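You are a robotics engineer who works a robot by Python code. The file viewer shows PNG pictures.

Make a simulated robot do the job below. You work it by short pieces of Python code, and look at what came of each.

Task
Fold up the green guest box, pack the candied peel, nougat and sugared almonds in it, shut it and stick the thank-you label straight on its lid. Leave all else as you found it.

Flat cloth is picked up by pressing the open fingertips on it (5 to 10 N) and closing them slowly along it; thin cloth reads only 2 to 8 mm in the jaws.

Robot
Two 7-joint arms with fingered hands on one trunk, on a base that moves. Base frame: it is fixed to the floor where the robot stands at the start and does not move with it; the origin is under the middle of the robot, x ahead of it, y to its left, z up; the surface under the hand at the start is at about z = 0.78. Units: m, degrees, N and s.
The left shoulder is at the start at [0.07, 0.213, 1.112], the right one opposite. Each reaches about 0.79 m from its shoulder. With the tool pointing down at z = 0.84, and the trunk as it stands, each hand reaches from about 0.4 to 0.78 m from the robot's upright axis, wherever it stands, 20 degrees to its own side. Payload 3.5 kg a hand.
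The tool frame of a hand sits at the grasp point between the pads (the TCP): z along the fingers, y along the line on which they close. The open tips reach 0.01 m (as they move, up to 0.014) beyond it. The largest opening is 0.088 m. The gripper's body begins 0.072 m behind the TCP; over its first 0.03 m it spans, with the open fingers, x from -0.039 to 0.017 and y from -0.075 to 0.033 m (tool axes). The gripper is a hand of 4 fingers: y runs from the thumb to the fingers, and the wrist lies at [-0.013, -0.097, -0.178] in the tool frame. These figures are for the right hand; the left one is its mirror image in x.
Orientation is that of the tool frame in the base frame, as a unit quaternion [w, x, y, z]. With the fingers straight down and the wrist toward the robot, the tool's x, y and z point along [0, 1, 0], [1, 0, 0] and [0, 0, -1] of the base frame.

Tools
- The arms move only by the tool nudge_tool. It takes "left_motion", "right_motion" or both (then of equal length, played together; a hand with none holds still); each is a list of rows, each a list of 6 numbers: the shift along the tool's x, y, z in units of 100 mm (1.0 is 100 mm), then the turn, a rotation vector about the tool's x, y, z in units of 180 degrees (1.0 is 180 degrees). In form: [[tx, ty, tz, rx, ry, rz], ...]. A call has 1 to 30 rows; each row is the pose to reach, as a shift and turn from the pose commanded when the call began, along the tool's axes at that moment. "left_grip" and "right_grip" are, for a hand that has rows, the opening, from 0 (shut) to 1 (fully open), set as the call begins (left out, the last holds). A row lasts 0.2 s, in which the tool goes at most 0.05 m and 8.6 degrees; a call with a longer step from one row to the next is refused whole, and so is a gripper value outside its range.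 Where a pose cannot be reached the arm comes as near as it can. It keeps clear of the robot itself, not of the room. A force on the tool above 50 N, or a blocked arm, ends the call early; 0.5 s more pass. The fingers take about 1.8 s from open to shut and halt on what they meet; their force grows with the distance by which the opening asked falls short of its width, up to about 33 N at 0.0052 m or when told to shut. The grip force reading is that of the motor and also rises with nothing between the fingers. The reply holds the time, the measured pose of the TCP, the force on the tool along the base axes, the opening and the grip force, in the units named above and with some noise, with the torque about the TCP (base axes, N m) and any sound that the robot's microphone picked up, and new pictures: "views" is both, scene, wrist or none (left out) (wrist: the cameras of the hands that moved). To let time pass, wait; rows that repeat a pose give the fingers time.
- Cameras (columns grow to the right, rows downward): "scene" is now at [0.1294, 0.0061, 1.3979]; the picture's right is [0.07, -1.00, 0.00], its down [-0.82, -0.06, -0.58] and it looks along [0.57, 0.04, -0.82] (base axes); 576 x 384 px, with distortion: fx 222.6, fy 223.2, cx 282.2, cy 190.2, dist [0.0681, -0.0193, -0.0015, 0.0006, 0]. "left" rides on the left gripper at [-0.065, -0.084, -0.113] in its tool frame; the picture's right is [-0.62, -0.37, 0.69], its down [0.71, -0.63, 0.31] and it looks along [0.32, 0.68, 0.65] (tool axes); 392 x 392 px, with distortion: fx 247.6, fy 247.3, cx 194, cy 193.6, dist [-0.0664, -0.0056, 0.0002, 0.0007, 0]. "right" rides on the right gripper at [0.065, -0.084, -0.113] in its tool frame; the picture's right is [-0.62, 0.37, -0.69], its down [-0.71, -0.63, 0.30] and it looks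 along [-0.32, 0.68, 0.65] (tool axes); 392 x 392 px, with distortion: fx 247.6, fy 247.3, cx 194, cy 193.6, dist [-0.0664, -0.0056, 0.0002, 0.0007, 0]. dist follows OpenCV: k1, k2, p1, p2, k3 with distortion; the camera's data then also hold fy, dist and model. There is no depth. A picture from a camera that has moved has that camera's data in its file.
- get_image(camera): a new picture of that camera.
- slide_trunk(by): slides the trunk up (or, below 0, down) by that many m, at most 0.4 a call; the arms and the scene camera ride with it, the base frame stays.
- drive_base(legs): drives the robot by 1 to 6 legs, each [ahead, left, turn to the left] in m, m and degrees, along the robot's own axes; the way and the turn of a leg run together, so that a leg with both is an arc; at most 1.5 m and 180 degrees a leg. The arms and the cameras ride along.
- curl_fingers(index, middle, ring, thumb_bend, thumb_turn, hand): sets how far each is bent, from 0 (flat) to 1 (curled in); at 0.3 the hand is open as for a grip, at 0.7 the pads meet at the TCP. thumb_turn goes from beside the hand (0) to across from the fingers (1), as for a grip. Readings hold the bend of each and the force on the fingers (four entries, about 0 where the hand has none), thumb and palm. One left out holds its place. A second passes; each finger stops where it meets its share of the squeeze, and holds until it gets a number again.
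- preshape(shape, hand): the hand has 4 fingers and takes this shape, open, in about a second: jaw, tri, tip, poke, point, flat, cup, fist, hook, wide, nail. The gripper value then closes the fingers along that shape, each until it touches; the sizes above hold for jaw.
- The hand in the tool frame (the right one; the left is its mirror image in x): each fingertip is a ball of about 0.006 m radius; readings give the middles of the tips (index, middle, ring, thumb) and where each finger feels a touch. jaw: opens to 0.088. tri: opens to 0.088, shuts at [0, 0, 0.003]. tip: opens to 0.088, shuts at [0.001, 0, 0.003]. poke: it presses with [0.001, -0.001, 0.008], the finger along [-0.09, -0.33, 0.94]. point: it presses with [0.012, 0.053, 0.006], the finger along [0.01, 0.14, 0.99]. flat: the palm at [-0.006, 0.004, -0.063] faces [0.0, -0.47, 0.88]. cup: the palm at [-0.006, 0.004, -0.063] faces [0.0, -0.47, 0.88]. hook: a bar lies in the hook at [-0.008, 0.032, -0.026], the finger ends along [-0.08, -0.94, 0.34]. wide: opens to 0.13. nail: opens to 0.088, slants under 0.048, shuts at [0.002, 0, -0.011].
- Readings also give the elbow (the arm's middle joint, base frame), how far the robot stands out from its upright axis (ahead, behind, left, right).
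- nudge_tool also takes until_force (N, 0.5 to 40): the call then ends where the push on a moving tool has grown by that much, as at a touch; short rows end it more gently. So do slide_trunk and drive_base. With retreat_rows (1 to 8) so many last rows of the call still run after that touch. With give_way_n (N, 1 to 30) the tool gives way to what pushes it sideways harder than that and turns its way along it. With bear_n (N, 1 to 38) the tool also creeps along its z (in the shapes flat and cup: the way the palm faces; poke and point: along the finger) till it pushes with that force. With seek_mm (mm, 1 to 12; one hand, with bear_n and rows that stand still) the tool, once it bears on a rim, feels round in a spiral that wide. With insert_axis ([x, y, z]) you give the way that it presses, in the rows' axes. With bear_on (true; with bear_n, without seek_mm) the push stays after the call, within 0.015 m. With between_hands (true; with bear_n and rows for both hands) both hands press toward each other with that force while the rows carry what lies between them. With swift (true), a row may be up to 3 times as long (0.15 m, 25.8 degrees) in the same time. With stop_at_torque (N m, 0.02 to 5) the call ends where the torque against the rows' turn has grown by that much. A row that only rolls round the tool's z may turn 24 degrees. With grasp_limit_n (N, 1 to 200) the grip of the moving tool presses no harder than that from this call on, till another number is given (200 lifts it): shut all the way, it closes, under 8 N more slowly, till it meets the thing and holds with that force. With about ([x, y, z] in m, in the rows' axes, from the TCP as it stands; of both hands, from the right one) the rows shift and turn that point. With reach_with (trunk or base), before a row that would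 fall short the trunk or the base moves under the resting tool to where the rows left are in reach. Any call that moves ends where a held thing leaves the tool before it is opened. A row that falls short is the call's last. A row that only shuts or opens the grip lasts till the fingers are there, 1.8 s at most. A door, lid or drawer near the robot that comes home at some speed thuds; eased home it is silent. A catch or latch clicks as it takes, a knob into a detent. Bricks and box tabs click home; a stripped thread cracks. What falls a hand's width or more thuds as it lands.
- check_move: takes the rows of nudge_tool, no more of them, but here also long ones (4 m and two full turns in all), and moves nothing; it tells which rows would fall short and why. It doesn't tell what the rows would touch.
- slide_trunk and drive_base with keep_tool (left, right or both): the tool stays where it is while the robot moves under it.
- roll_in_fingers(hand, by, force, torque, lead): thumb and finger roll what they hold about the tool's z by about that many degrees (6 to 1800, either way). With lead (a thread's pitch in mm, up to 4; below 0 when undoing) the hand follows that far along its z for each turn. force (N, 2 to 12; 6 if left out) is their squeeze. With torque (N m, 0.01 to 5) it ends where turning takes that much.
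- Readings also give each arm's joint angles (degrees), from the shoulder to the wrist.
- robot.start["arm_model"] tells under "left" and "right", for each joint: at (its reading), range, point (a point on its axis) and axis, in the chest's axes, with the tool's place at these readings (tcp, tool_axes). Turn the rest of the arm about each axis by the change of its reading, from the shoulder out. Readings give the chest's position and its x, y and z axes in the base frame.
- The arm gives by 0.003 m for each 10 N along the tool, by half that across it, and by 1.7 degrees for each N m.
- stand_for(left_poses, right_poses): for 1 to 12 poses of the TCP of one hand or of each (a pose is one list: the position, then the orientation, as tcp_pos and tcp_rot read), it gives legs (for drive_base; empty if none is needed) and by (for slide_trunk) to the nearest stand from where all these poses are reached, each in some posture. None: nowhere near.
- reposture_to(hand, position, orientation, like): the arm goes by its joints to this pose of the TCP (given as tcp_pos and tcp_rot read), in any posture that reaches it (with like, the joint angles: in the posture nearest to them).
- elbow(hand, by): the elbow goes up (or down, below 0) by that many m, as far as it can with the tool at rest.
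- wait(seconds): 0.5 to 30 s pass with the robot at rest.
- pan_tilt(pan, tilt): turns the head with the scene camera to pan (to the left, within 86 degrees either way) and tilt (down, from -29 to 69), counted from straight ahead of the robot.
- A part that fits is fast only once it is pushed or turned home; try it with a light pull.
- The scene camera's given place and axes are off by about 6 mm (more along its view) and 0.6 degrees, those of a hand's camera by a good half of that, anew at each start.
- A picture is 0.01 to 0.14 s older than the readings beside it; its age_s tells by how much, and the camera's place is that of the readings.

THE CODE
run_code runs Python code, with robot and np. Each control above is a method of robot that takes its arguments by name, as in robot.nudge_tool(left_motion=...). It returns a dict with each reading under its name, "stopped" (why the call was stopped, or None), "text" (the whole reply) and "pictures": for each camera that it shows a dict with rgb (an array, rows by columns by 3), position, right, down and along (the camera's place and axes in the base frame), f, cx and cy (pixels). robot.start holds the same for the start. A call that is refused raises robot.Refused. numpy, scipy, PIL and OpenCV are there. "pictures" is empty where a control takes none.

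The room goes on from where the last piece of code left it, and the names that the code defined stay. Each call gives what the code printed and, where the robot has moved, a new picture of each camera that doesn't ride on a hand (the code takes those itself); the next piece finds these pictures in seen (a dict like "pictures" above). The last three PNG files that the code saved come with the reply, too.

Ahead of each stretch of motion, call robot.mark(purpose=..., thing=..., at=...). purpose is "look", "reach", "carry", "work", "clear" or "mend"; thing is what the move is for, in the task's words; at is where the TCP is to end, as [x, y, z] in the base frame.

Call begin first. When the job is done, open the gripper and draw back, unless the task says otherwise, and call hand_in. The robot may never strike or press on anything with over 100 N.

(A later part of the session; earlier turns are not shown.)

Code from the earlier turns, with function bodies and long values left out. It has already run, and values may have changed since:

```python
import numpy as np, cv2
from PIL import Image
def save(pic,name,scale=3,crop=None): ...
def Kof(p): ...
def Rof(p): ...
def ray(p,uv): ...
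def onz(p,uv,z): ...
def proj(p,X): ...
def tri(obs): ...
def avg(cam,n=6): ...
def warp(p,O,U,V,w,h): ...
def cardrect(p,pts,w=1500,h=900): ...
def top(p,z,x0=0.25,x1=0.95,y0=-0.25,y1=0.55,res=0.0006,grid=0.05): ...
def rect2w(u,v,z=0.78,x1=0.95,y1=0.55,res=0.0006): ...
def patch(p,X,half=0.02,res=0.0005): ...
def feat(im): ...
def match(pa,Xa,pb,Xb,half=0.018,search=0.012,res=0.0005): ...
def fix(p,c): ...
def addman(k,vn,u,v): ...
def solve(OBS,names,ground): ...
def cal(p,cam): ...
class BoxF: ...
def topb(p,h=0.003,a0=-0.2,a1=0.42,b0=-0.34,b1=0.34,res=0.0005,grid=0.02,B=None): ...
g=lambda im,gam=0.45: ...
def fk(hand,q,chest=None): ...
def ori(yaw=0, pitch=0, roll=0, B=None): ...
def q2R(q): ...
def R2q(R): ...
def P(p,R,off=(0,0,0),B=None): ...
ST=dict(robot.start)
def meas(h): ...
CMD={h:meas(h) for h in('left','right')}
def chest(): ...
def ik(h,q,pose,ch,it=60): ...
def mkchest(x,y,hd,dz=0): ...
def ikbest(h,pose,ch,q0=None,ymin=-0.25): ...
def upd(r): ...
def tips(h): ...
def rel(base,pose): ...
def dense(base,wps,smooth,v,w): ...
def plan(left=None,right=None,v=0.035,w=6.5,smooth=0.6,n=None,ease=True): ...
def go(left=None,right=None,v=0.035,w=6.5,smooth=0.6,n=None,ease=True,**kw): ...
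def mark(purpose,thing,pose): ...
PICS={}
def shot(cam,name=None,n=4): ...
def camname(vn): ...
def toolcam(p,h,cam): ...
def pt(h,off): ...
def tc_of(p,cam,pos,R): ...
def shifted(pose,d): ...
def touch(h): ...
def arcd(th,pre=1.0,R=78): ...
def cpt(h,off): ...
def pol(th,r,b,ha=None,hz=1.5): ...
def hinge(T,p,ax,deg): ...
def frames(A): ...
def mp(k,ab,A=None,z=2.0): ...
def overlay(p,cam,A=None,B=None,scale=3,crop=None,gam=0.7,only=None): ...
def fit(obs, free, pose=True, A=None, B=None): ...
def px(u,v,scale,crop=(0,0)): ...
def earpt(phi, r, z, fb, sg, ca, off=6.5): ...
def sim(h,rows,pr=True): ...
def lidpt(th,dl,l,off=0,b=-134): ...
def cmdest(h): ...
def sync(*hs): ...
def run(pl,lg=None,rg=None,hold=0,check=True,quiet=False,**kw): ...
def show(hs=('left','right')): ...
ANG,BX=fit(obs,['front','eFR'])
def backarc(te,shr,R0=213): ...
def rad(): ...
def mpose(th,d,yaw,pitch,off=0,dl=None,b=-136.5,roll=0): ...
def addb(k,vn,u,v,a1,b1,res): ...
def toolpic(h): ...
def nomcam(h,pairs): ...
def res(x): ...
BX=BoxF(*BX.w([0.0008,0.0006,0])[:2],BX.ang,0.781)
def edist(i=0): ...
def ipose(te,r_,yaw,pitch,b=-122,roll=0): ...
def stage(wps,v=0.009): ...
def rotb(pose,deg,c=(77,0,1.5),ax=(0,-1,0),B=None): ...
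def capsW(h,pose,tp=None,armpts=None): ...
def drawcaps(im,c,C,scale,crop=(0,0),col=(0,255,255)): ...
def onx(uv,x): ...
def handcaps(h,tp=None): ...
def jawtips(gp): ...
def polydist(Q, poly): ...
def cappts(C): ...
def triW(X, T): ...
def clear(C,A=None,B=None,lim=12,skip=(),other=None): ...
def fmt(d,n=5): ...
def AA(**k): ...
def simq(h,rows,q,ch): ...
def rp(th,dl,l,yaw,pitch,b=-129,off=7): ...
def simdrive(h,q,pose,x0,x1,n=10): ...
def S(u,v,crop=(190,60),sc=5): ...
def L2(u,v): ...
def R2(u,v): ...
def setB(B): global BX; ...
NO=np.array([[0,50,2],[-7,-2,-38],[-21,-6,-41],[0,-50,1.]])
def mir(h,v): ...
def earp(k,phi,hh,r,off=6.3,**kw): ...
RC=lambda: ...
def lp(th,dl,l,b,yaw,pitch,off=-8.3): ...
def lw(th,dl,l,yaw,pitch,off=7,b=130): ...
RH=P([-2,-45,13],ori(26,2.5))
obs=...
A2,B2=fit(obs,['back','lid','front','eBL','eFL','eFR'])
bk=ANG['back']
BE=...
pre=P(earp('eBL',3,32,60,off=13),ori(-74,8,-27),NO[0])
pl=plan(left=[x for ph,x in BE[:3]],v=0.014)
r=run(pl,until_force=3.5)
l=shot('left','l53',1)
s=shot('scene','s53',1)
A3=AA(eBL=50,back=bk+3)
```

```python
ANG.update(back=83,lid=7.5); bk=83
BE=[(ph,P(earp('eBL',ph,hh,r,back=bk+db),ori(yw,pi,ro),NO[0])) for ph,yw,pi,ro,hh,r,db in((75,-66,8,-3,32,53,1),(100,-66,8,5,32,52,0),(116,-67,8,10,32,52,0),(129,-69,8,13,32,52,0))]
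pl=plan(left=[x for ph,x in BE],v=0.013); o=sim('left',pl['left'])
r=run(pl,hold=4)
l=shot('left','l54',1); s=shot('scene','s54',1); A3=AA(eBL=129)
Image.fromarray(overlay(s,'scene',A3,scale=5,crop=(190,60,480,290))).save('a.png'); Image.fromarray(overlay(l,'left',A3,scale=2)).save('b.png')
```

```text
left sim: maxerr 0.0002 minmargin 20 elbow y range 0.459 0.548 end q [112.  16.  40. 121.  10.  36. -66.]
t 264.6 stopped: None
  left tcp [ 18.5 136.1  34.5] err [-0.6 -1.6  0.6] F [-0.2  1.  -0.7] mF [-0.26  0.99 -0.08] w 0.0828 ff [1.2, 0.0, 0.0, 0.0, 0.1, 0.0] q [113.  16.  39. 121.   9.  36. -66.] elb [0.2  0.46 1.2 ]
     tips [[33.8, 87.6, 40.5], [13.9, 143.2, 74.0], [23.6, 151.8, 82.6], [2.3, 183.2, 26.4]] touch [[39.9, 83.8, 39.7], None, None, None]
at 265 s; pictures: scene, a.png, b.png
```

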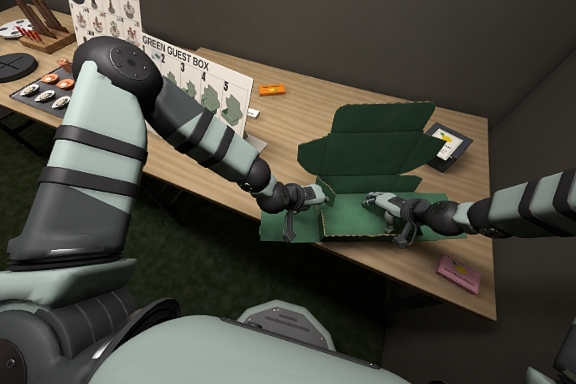

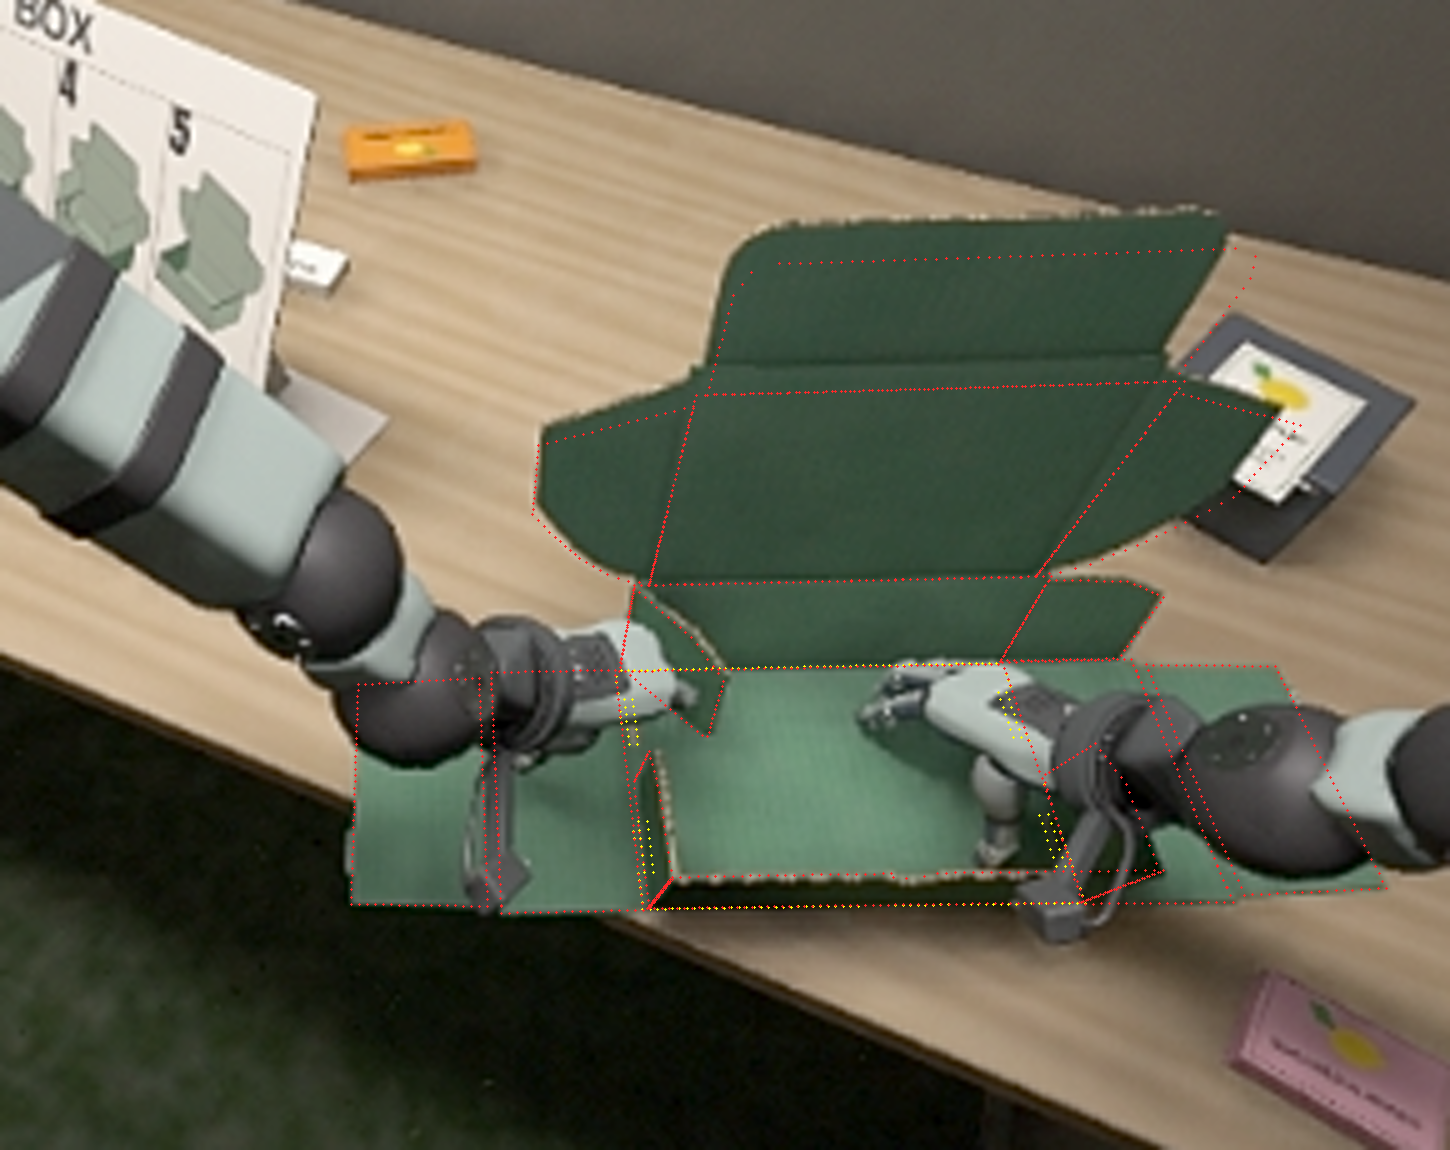

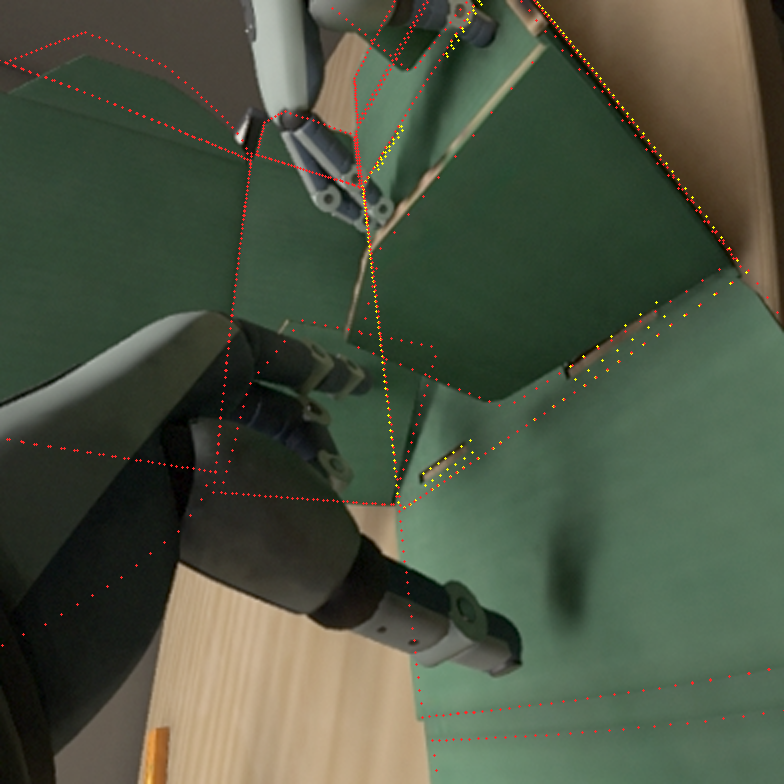

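```python
ANG.update(back=80,lid=7,eBL=92)
def SA(S_,al,be,**k): return AA(**{'side'+S_:al,'s1'+S_:be/2,'s2'+S_:be/2},**k)
def flappt(S_,al,be,d,a,off=6.3): sg=1 if S_=='L' else -1; return mp('s2'+S_,(a,sg*(205.5+d)),SA(S_,al,be),z=-off)[0]
def wallpt(S_,al,h,a,off=6.3): sg=1 if S_=='L' else -1; return mp('side'+S_,(a,sg*(120+h)),SA(S_,al,0),z=-off)[0]
G=0.78; tpG=jawtips(G); MID=mir('left',tpG[1])
print(tpG)
for yw in(-60,-75,-90):
    for pi in(28,36,44):
        x=P([-46,298,-22],ori(yw,pi),MID); q,e=ik('left',ST['left_joint angles'],x,chest())
        x2=P([-46,268,-20],ori(yw,pi),MID)
        print(yw,pi,q.round(),round(e,4),fk('left',q,chest())[2][3].round(2),fmt(clear(capsW('left',x2,tpG,fk('left',q,chest())[2]),lim=20),5))
```

```text
[[  5.     39.54    3.936]
 [ -9.     40.32    4.716]
 [-23.     40.32    1.716]
 [  0.    -40.54    3.156]]
-60 28 [  79.   63.   14.  129.  -56.    8. -135.] 0.0 [0.03 0.62 1.06] s2L/idx2:-8 s2L/mid2:-8 s2L/ring2:-6 s2L/ring3:-2 s2L/mid1:-2
-60 36 [  69.   60.   18.  122.  -67.    0. -135.] 0.0002 [0.03 0.61 1.03] s2L/idx2:-8 s2L/mid2:-7 s2L/ring2:-4 s2L/idx1:-4 s2L/mid1:-3
-60 44 [  58.   57.   25.  114.  -75.   -7. -133.] 0.0 [0.03 0.6  1.  ] s2L/idx2:-8 s2L/idx1:-6 s2L/mid2:-5 s2L/mid1:-2 s2L/ring2:-2
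-75 28 [  93.   64.    9.  122.  -41.   -7. -128.] 0.0 [0.03 0.63 1.09] s2L/idx2:-8 s2L/mid2:-8 s2L/ring2:-8 s2L/ring3:-2 s2L/mid1:-1
-75 36 [  82.   62.   14.  116.  -53.  -14. -127.] 0.0 [0.03 0.62 1.06] s2L/idx2:-8 s2L/mid2:-7 s2L/ring2:-6 s2L/idx1:-3 s2L/mid1:-2
-75 44 [  69.   58.   20.  107.  -65.  -20. -124.] 0.0001 [0.04 0.61 1.03] s2L/idx2:-7 s2L/mid2:-4 s2L/idx1:-4 s2L/ring2:-3 s2L/ring3:-0
-90 28 [  99.   59.   10.  114.  -34.  -23. -125.] 0.0 [0.05 0.62 1.11] s2L/idx2:-8 s2L/mid2:-8 s2L/ring2:-8 s2L/ring3:-2 s2L/mid1:-1
-90 36 [  88.   59.   15.  107.  -45.  -30. -123.] 0.0001 [0.05 0.62 1.08] s2L/ring2:-8 s2L/mid2:-7 s2L/idx2:-7 s2L/ring3:-1 s2L/mid1:-1
-90 44 [  75.   57.   22.   98.  -57.  -36. -117.] 0.0 [0.05 0.61 1.04] s2L/ring2:-6 s2L/mid2:-4 s2L/idx2:-4 s2L/ring3:-0 s2L/mid1:1
at 265 s; pictures: none, as the robot has not moved
```

```python
w=[P(earp('eBL',100,32,52,off=7),ori(-67,9,6),NO[0]),P([22,150,46],ori(-69,13,2),NO[0]),P([-20,268,52],ori(-75,28,0),NO[0])]
H0=P([-46,303,-25],ori(-78,40),MID)
pl=plan(left=w,v=0.032); o=sim('left',pl['left'])
print([fmt(clear(capsW('left',x,NO,oo[2]),other=RC()),2) for x,oo in zip(pl['left'],o)])
c0=CMD['left']; CMD['left']=w[-1]; w2=[P([-44,308,20],ori(-78,38),MID),H0]; pl2=plan(left=w2,v=0.03); CMD['left']=c0
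o=sim('left',pl['left']+pl2['left'])[len(pl['left']):]
ds=[clear(capsW('left',x,jawtips(0.9),oo[2]),lim=15) for x,oo in zip(pl2['left'],o)]; print([fmt(d,2) for d in ds])
mark('reach','green guest box, left side flap (from under its overhanging corner)',H0)
run(pl,quiet=True)
r=robot.preshape(shape='jaw',hand='left'); upd(r)
l=shot('left','l55',1); s=shot('scene','s55',2)
Image.fromarray(overlay(s,'scene',scale=5,crop=(170,70,460,300))).save('a.png'); Image.fromarray(overlay(l,'left',scale=2)).save('b.png'); show()
```

```text
left sim: maxerr 0.0001 minmargin 13 elbow y range 0.476 0.635 end q [ 115.   71.   10.  130.  -22.   -5. -121.]
['eBL/idx1:-6 eBL/idx2:-2', 'eBL/idx3:6 eBL/idx2:7', '', 's2L/th3:10', '', '', '']
left sim: maxerr 0.0001 minmargin 13 elbow y range 0.476 0.637 end q [  74.   64.   23.  109.  -52.  -23. -126.]
['', '', '', 's2L/idx3:14', '']
t 268.2 stopped: None
  left tcp [-32.1 310.2  30.1] err [-0.5 -1.3 -0.2] F [-0.1  0.3 -0.2] mF None w 0.0787 ff [0.0, 0.1, 0.1, 0.0, 0.0, 0.0] q [ 115.   72.   10.  131.  -22.   -4. -122.] elb [-0.01  0.64  1.13]
     tips [[-24.5, 266.2, 51.4], [-12.1, 274.8, 46.5], [-0.3, 279.7, 48.0], [-44.0, 352.6, 5.4]] touch None
  right tcp [ -6.6 -48.7  10.1] err [-0.3  1.2  6. ] F [-1.4 -2.8 15.6] mF None w 0.0795 ff [0.0, 1.7, 0.0, 0.0, 14.1, 0.0] q [123.  19.  -2. 115. -25.  14. -60.] elb [ 0.28 -0.12  1.24]
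     tips [[35.9, -24.2, 10.3], [42.6, -36.5, 9.1], [49.0, -48.4, 11.7], [-52.7, -70.2, 7.6]] touch [None, [45.4, -36.0, 3.8], None, [-57.8, -69.6, 2.4]]
at 269 s; pictures: scene, a.png, b.png
```

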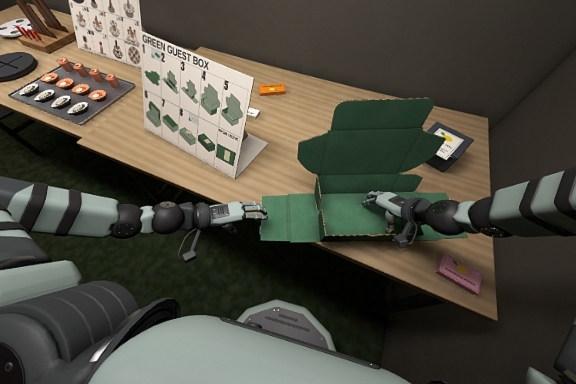

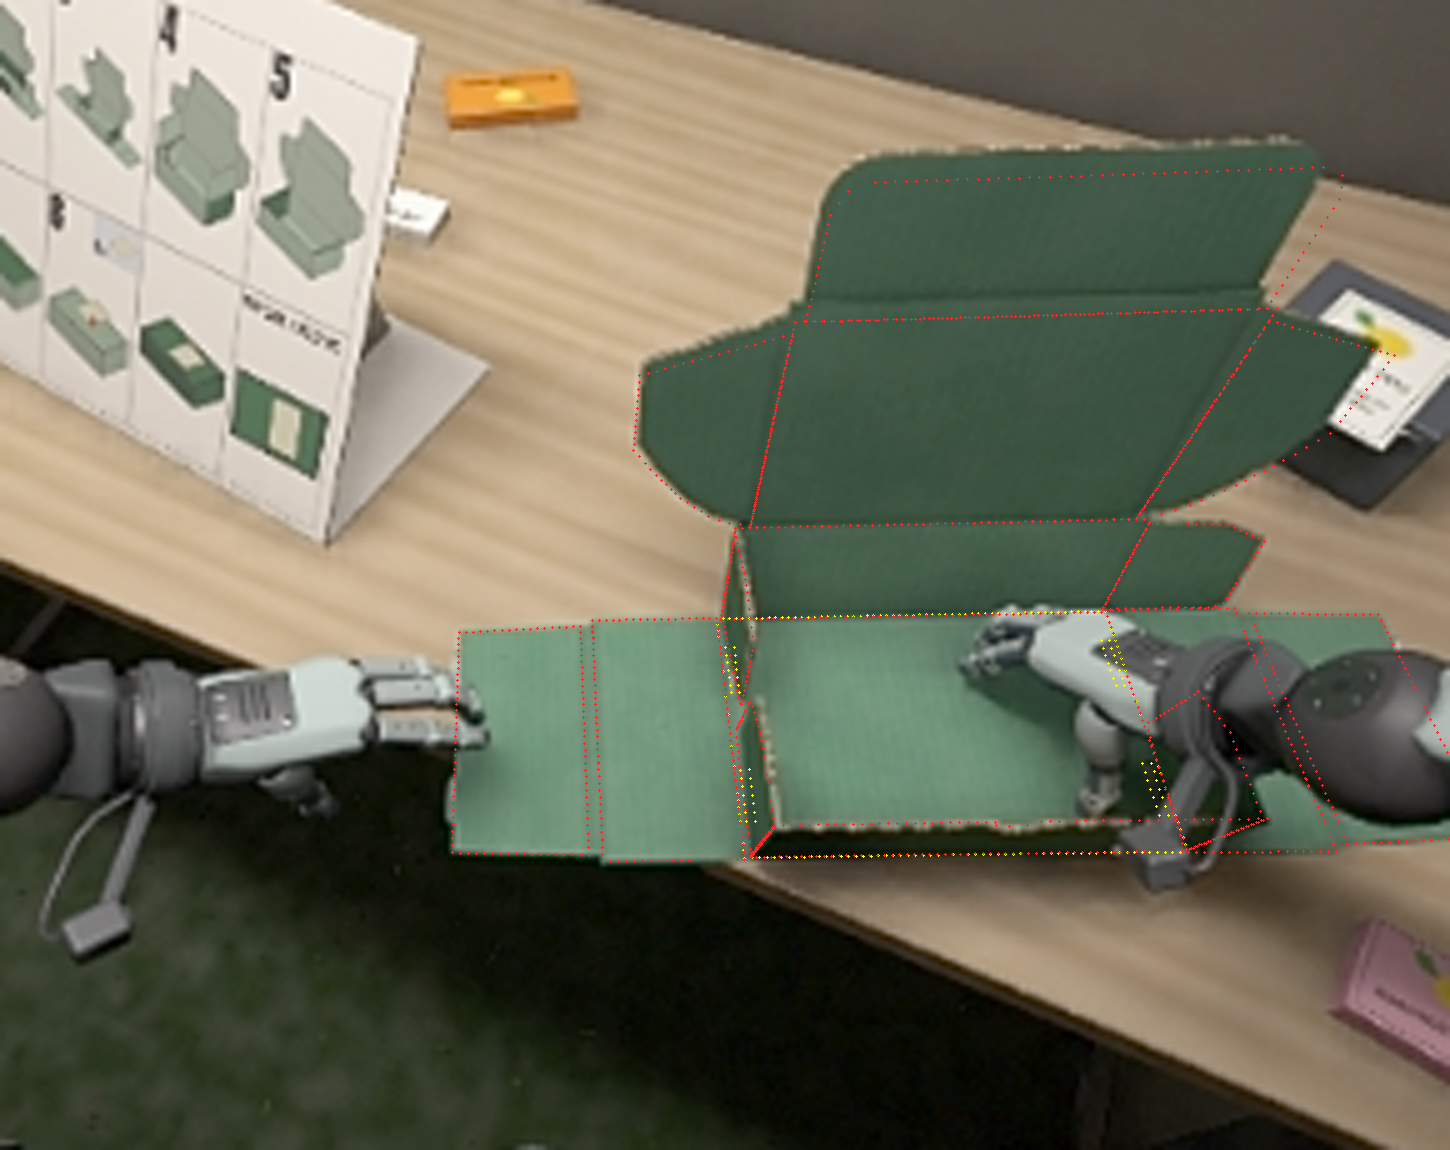

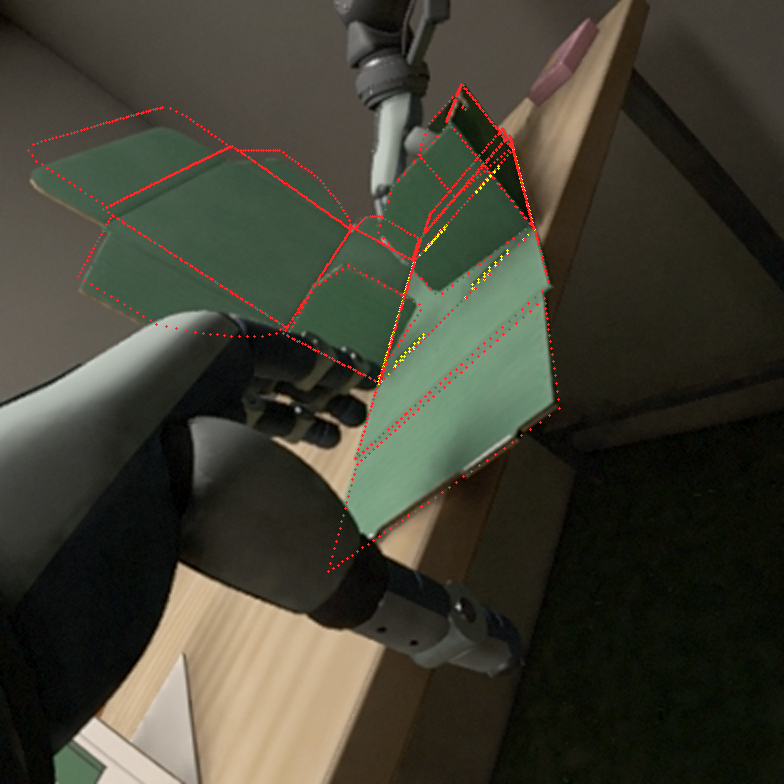

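```python
ANG.update(back=79,lid=5.5)
def fp(al,be,d,a,yaw,pitch,off=6.3): return P(flappt('L',al,be,d,a,off),ori(yaw,pitch),MID)
w2=[P([-44,308,20],ori(-78,38),MID),H0,P([-46,275,-19],ori(-78,40),MID)]
R1=[(5,5,62,-46,-78,40,13),(17,16,60,-46,-79,40,8),(27,26,60,-44,-80,39,6.3),(36,35,61,-38,-81,38,6.3),(54,36,62,-24,-83,36,6.3),(72,36,62,-10,-85,34,6.3),(88,38,62,0,-86,32,6.3)]
for p in R1: x=fp(*p); print(p[:2],(BX.b(x[0])*1000).round(),fmt(clear(capsW('left',x,tpG),SA('L',p[0],p[1]),lim=15,other=RC()),6))
pl=plan(left=w2,v=0.028,smooth=0.35); o=sim('left',pl['left']); print([fmt(clear(capsW('left',x,tpG,oo[2]),lim=10),2) for x,oo in zip(pl['left'],o)])
c0=CMD['left']; CMD['left']=w2[-1]; pl2=plan(left=[fp(*p) for p in R1],v=0.02); CMD['left']=c0
sim('left',pl['left']+pl2['left']); print(len(pl2['left']))
```

```text
(5, 5) [-62. 300. -17.] s2L/idx2:-8 s2L/ring2:-7 s2L/mid2:-7 s2L/ring3:-6 s2L/idx3:-4 s2L/mid3:-4
(17, 16) [-61. 288.  30.] s2L/idx2:-8 s2L/mid2:-6 s2L/idx3:-6 s2L/ring2:-5 s2L/mid3:-4 s2L/ring3:-4
(27, 26) [-59. 270.  63.] s2L/idx2:-5 s2L/idx3:-3 s2L/mid2:-3 s2L/mid3:-1 s2L/ring2:-1 s2L/ring3:0
(36, 35) [-52. 248.  87.] s2L/idx3:-1 s2L/idx2:-0 s2L/mid3:0 s2L/mid2:1 s2L/ring3:3 s2L/ring2:4
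(54, 36) [-37. 210. 114.] s2L/idx3:-0 s2L/mid3:0 s2L/ring3:4 s2L/idx2:4 s2L/mid2:5 s2L/ring2:8
(72, 36) [-22. 168. 126.] s2L/idx3:0 s2L/mid3:0 s2L/ring3:4 s2L/idx2:8 s2L/mid2:8 s2L/ring2:11
(88, 38) [-12. 126. 124.] s2L/mid3:0 s2L/idx3:0 s2L/ring3:4 s2L/idx2:11 s2L/mid2:11 s2L/ring2:14
left sim: maxerr 0.0000 minmargin 15 elbow y range 0.619 0.639 end q [  75.   61.   24.  113.  -50.  -18. -128.]
['', '', '', '', 's2L/idx2:8 s2L/idx3:9', 's2L/idx2:-4 s2L/mid2:-2']
left sim: maxerr 0.0000 minmargin 9 elbow y range 0.552 0.639 end q [112.  38.  37. 123. -21.   6. -93.]
16
at 269 s; pictures: none, as the robot has not moved
```

```python
run(pl,lg=G,quiet=True)
mark('work','green guest box, left side wall (fold it up)',fp(*R1[-1]))
pl2=plan(left=[fp(*p) for p in R1[:5]],v=0.02)
r=run(pl2)
l=shot('left','l56',1); s=shot('scene','s56',1); r=shot('right','r56',1); A3=SA('L',54,36)
Image.fromarray(overlay(s,'scene',A3,scale=5,crop=(170,70,460,300))).save('a.png'); Image.fromarray(np.hstack([overlay(l,'left',A3,scale=2),overlay(r,'right',A3,scale=2)])).save('b.png')
```

```text
t 275.5 stopped: None
  left tcp [-37.1 208.  116.1] err [ 0.1 -2.   2.2] F [-1.   0.  -0.8] mF None w 0.0664 ff [0.0, 0.7, 0.0, 0.0, 0.0, 0.0] q [ 111.   58.   28.  135.  -24.    2. -111.] elb [0.06 0.61 1.15]
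     tips [[-38.0, 173.9, 137.1], [-22.8, 173.7, 137.7], [-10.4, 177.8, 138.8], [-41.5, 240.2, 90.6]] touch [None, [-22.8, 167.8, 152.5], None, None]
at 276 s; pictures: scene, a.png, b.png
```

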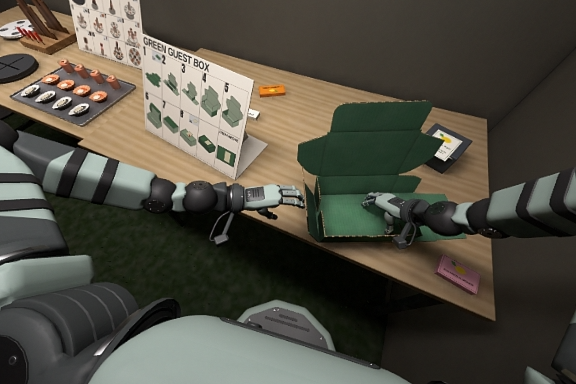

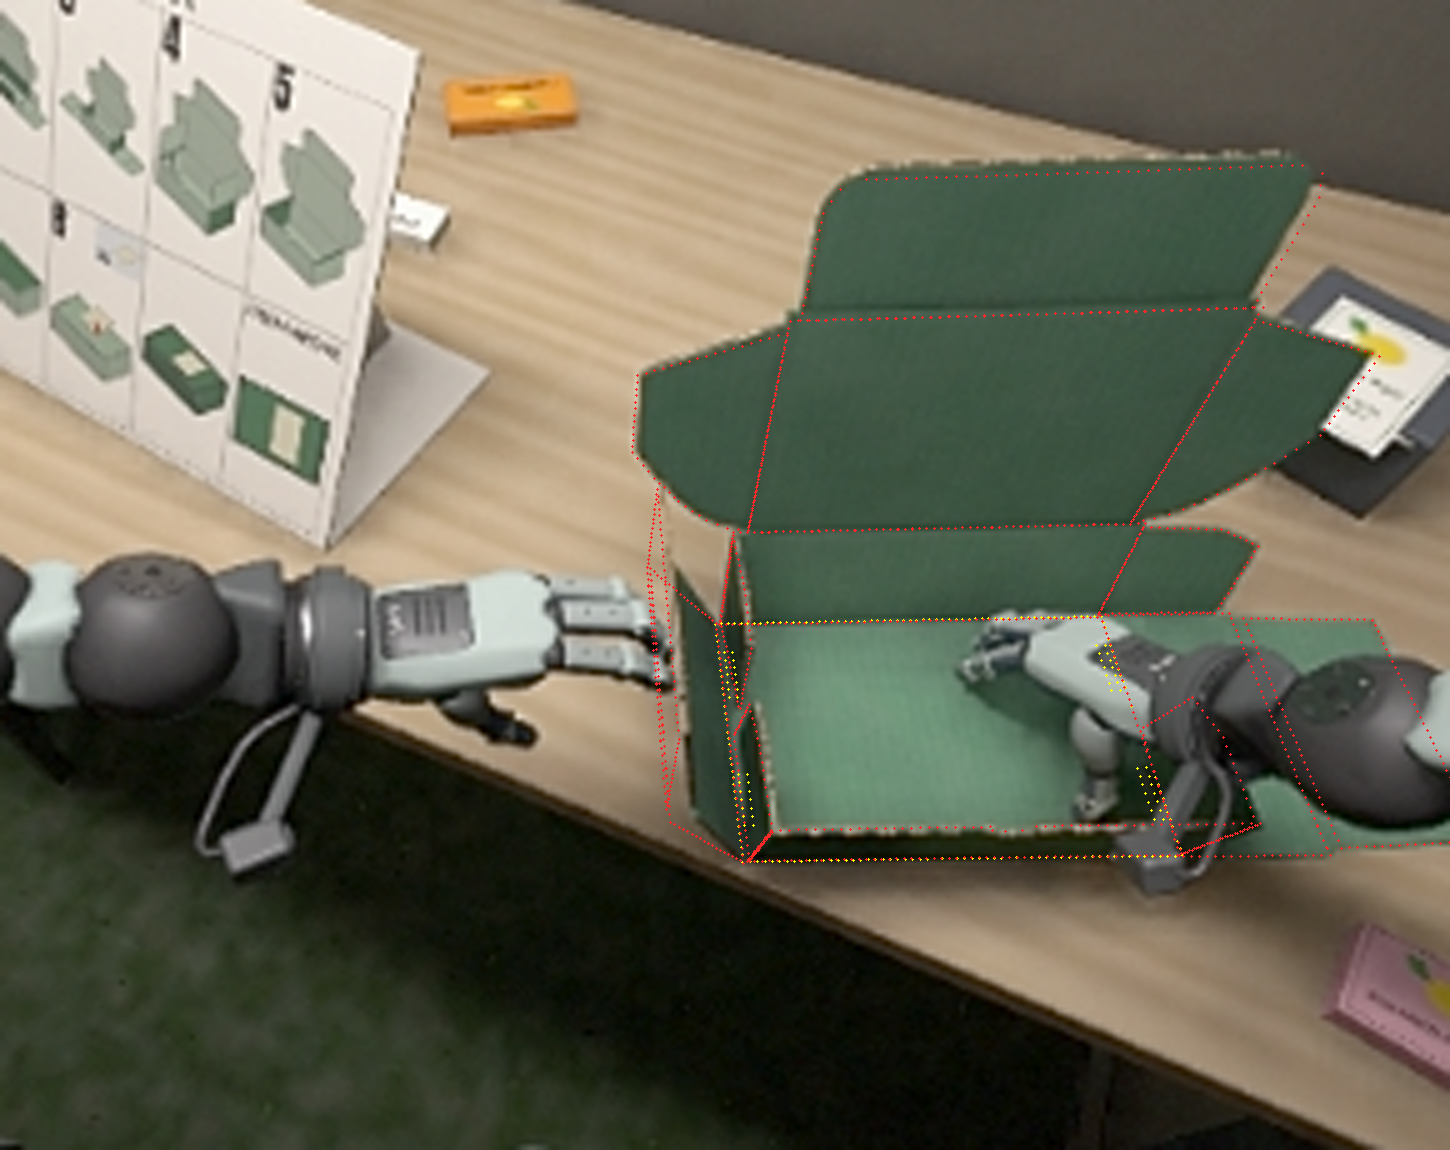

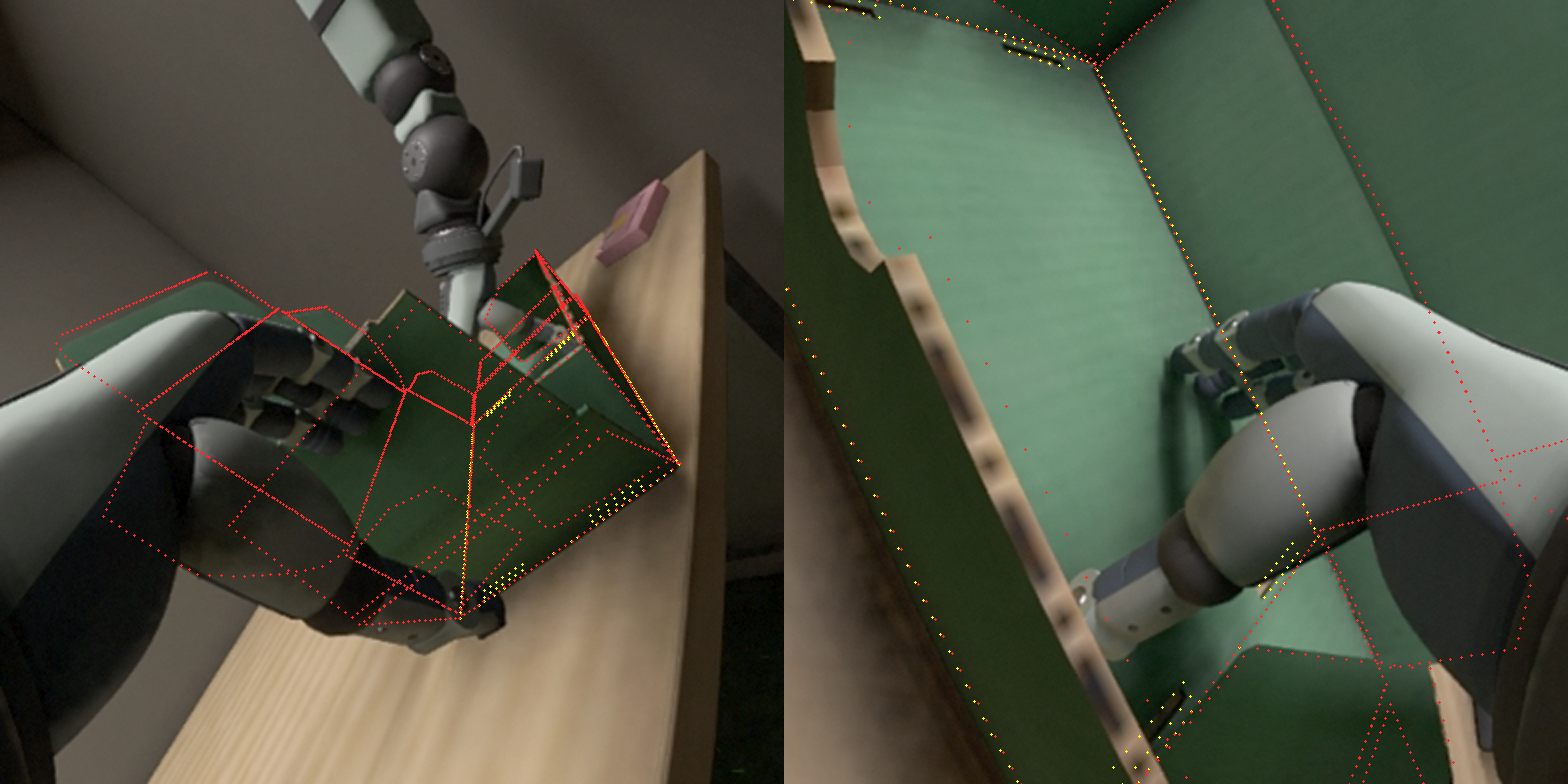

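```python
s,l=PICS['s56'],PICS['l56']; CR=(170,70)
obs=[(l,'left','s2L',(-70.5,281),L2(404,290)),(l,'left','sideL',(-77.5,198),L2(587,407)),(l,'left','base',(-77,119),L2(680,466)),(s,'scene','sideL',(-77.5,198),S(693,815,CR))]
A2,_=fit(obs,['sideL','s1L','s2L'],pose=False,A=SA('L',64,18))
R2_=[(78,17,62,-12,-85,35,6.3),(90,19,62,0,-86,34,6.3),(91,42,62,3,-87,32,6.3),(91,66,61,5,-88,30,6.3),(91,90,59,5,-88,28,6.3)]
for p in R2_: x=fp(*p); print(p[:2],(BX.b(x[0])*1000).round(),'thumb',(BX.b(x[0]+x[1]@mir('left',tpG[3])/1000)*1000).round(),fmt(clear(capsW('left',x,tpG),SA('L',p[0],p[1]),lim=15,other=RC()),6))
pl=plan(left=[fp(*p) for p in R2_],v=0.016); sim('left',pl['left']); print(len(pl['left']))
print((np.array(ST['left_fingertips'])*1000).round(1))
```

```text
fit {'sideL': np.float64(63.6), 's1L': np.float64(16.6), 's2L': np.float64(-0.3)} dpose  res [0.5 0.5 1.4 0.3]
(78, 17) [-24. 174. 128.] thumb [-27. 205. 103.] s2L/idx3:-0 s2L/mid3:0 s2L/ring3:3 s2L/idx2:5 s2L/mid2:6 s2L/ring2:8
(90, 19) [-11. 141. 129.] thumb [-14. 173. 104.] s2L/mid3:0 s2L/idx3:0 s2L/ring3:3 s2L/idx2:8 s2L/mid2:9 s2L/ring2:11
(91, 42) [ -8. 115. 120.] thumb [-10. 148.  96.] s2L/mid3:0 s2L/idx3:0 s2L/ring3:4 s2L/mid2:12 s2L/idx2:12 s2L/ring2:14
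(91, 66) [ -5.  98. 101.] thumb [ -6. 132.  78.] s2L/mid3:0 s2L/idx3:1 s2L/ring3:3 sideL/th3:5 s1L/th3:6 eFL/th3:9
(91, 90) [-5. 92. 77.] thumb [ -7. 126.  55.] sideL/th3:-1 s2L/mid3:0 s2L/idx3:0 sideL/th2:1 eFL/th3:2 s2L/ring3:3
left sim: maxerr 0.0002 minmargin 11 elbow y range 0.515 0.61 end q [103.  29.  41. 113. -19.   6. -92.]
11
[[ -5.1  39.6   2.7]
 [  9.9  41.7   3.5]
 [ 22.7  40.3   1.1]
 [ -0.3 -41.3   1.6]]
at 276 s; pictures: none, as the robot has not moved
```

```python
mark('work','green guest box, left inner flap (roll it over the ears)',pl['left'][-1])
r=run(pl); show(['right'])
l=shot('left','l57',1); s=shot('scene','s57',1); r=shot('right','r57',1); A3=SA('L',90,90,front=83,back=82)
Image.fromarray(overlay(s,'scene',A3,scale=6,crop=(220,110,450,280))).save('a.png'); Image.fromarray(np.hstack([overlay(l,'left',A3,scale=2),overlay(r,'right',A3,scale=2)])).save('b.png')
```

```text
t 279.0 stopped: None
  left tcp [-6.7 90.7 78.3] err [-1.3 -0.9  1.6] F [-0.6  1.8  3.7] mF None w 0.0679 ff [0.0, 2.5, 0.0, 0.0, 0.8, 0.0] q [104.  28.  40. 114. -20.   7. -92.] elb [0.18 0.51 1.16]
     tips [[-10.5, 54.3, 94.6], [3.6, 54.3, 94.7], [17.3, 55.4, 96.3], [-7.5, 126.3, 56.6]] touch [None, [4.3, 50.0, 88.7], None, [-8.2, 120.8, 56.9]]
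t 279.0 stopped: None
  right tcp [ -6.4 -49.   10.2] err [-0.1  0.9  6.1] F [-0.5 -3.1 16.1] mF None w 0.0799 ff [0.0, 1.6, 0.0, 0.0, 14.0, 0.1] q [122.  19.  -2. 114. -26.  14. -60.] elb [ 0.28 -0.13  1.24]
     tips [[36.1, -24.5, 10.4], [42.8, -36.8, 9.2], [49.1, -48.7, 11.8], [-53.9, -69.2, 7.6]] touch [None, [45.2, -35.6, 2.3], None, [-58.5, -70.7, 3.0]]
at 280 s; pictures: scene, a.png, b.png
```

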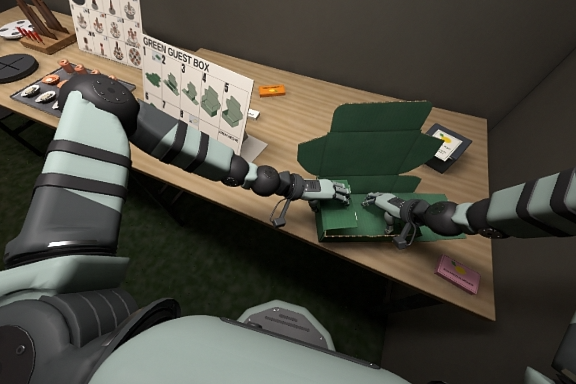

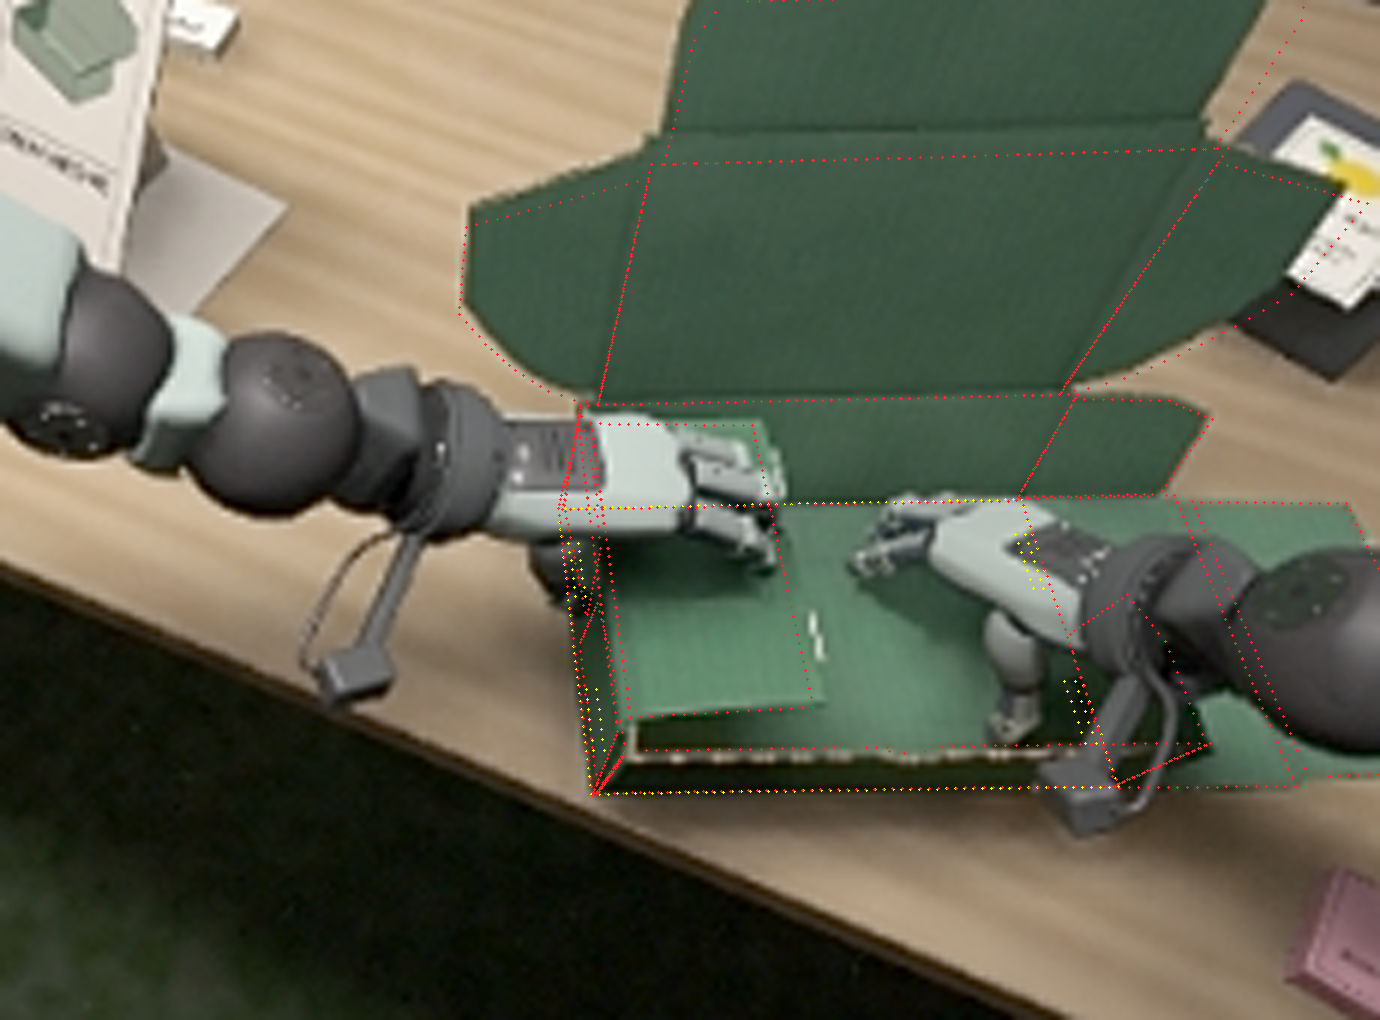

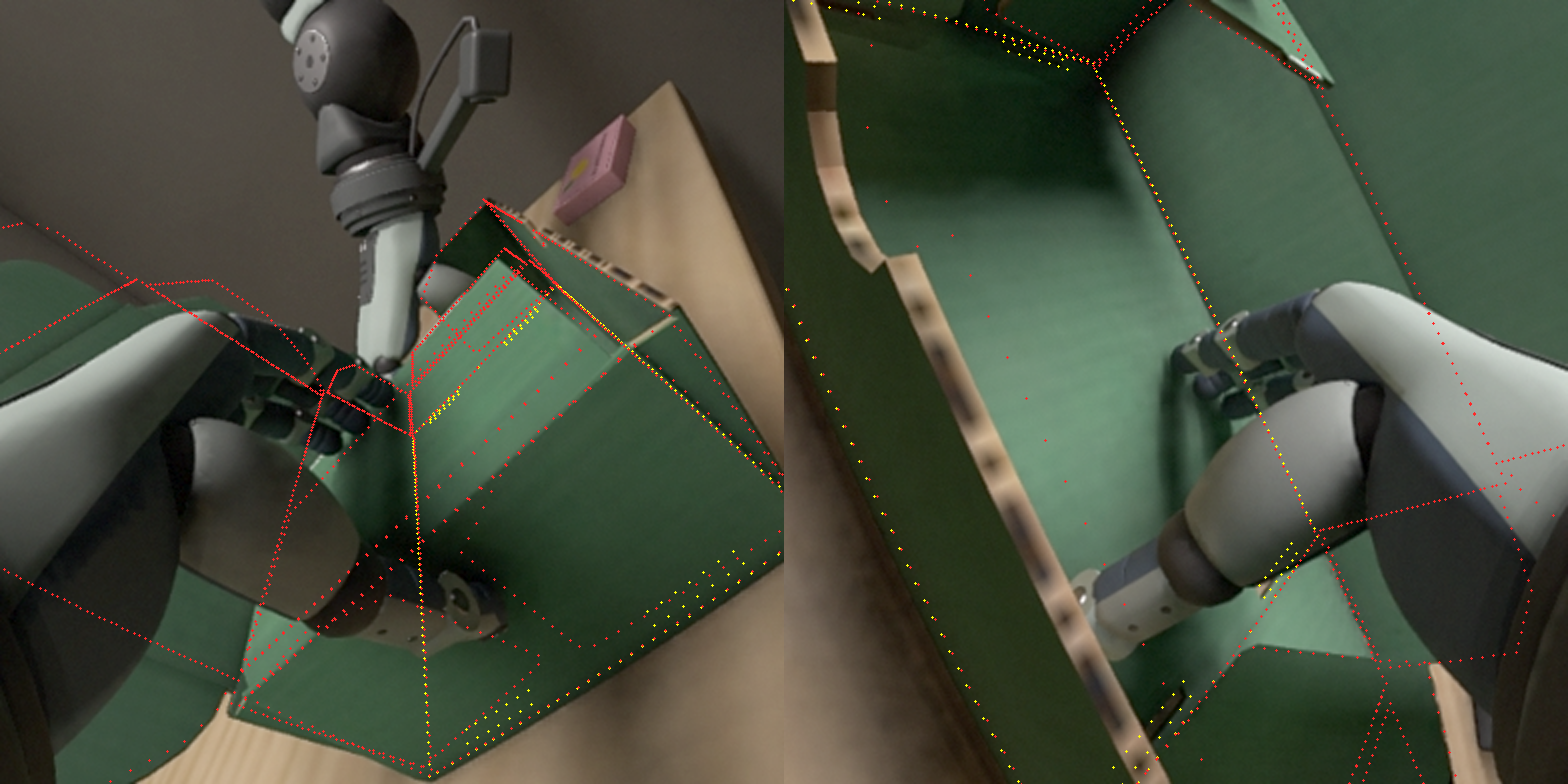

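```python
def SA(S_,al,be,**k): return AA(**{'side'+S_:al,'s1'+S_:min(be,88),'s2'+S_:be-min(be,88)},**k)
def pinch(h,S_,be,d,hh,a,yaw,al=90,out=1.0):
    f=flappt(S_,al,be,d,a); t=wallpt(S_,al,hh,a,6.3+out); v=f-t; L=np.hypot(v[1],v[2]); pitch=np.degrees(np.arctan2(v[2],abs(v[1])))
    gp=np.clip((L/abs(np.sin(np.radians(yaw)))-13)/87,0,1); tpp=jawtips(gp)
    return P(t,ori(yaw,pitch),mir(h,tpp[3])+[mir(h,[0,0,0])[0],0,0]),gp,pitch
steps=[(113,54,50),(138,45,47),(160,38,45),(180,33,45)]
PS=[pinch('left','L',be,d,hh,-7,-89) for be,d,hh in steps]
for (x,gp,pi),st in zip(PS,steps): print(st,(BX.b(x[0])*1000).round(),round(gp,2),round(pi),fmt(clear(capsW('left',x,jawtips(gp)),SA('L',90,st[0]),lim=8,other=RC()),8))
sim('left',[x[0] for x in PS])
for (x,gp,pi),n in zip(PS[:3],(4,3,3)):
    r=run(plan(left=[x],n=n,ease=False),lg=float(gp),grasp_limit_n=14)
    if r['stopped']: break
l=shot('left','l58',1); s=shot('scene','s58',1); r=shot('right','r58',1); A3=SA('L',90,160,front=85,back=85)
Image.fromarray(overlay(s,'scene',A3,scale=6,crop=(220,110,450,280))).save('a.png'); Image.fromarray(np.hstack([overlay(l,'left',A3,scale=2),overlay(r,'right',A3,scale=2)])).save('b.png')
```

```text
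(113, 54, 50) [-6. 95. 63.] 0.66 12 s2L/mid3:-1 sideL/th2:-1 s2L/idx3:-1 s1L/th2:0 sideL/th3:1 s2L/ring3:1 s1L/th1:2 sideL/th1:2
(138, 45, 47) [ -7. 103.  55.] 0.45 3 sideL/th2:-2 s1L/th1:-2 sideL/th1:-2 s1L/th2:-1 s2L/mid3:-1 s2L/idx3:-0 sideL/th3:1 s2L/ring3:1
(160, 38, 45) [ -7. 110.  51.] 0.27 0 sideL/th1:-2 s1L/th1:-2 sideL/th2:-0 s2L/mid3:-0 s2L/idx3:-0 s2L/ring3:0 s1L/th2:1 sideL/th3:1
(180, 33, 45) [ -7. 116.  50.] 0.13 1 s2L/ring3:-0 s2L/mid3:-0 s2L/idx3:0 sideL/th1:1 sideL/th3:1 s1L/th1:2 sideL/th2:2 eFL/th3:3
left sim: maxerr 0.0002 minmargin 33 elbow y range 0.44 0.47 end q [116.  14.  39. 110.   6.   1. -71.]
t 282.9 stopped: None
  left tcp [-5.6 91.7 64.6] err [ 0.8 -3.2  2.1] F [-0.   0.9  3.7] mF None w 0.0657 ff [2.6, 0.8, 0.0, 0.1, 0.7, 0.1] q [112.  19.  41. 112.  -3.   5. -78.] elb [0.2  0.47 1.21]
     tips [[-9.3, 55.6, 68.4], [4.7, 53.6, 69.7], [17.4, 58.8, 70.3], [-6.2, 124.8, 53.3]] touch [[-10.3, 57.3, 64.4], [6.3, 54.0, 63.3], None, [-5.4, 119.7, 53.2]]
t 284.1 stopped: None
  left tcp [-5.8 97.1 61.1] err [ 0.8 -5.6  6.5] F [-0.3 -4.4  9.1] mF None w 0.0542 ff [3.7, 5.0, 1.3, 0.0, 0.0, 0.0] q [115.  15.  41. 110.   4.   2. -72.] elb [0.2  0.45 1.22]
     tips [[-10.1, 61.2, 61.5], [4.3, 60.3, 61.5], [17.8, 66.1, 63.7], [-6.3, 127.8, 56.0]] touch [[-10.6, 65.0, 57.7], [4.0, 60.0, 55.1], [19.9, 65.4, 58.4], None]
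t 285.4 stopped: None
  left tcp [ -5.5 101.1  62.2] err [ 1.1 -9.1 11.2] F [ 0.1 -5.9 14.4] mF None w 0.0565 ff [5.6, 8.2, 2.2, 0.0, 0.0, 0.0] q [116.  13.  41. 110.   6.   1. -71.] elb [0.2  0.44 1.23]
     tips [[-9.8, 64.3, 60.5], [4.5, 62.2, 61.3], [19.4, 68.0, 64.0], [-5.9, 132.0, 58.4]] touch [[-10.8, 66.1, 57.7], [4.3, 62.2, 55.0], [20.9, 67.9, 58.5], None]
at 286 s; pictures: scene, a.png, b.png
```

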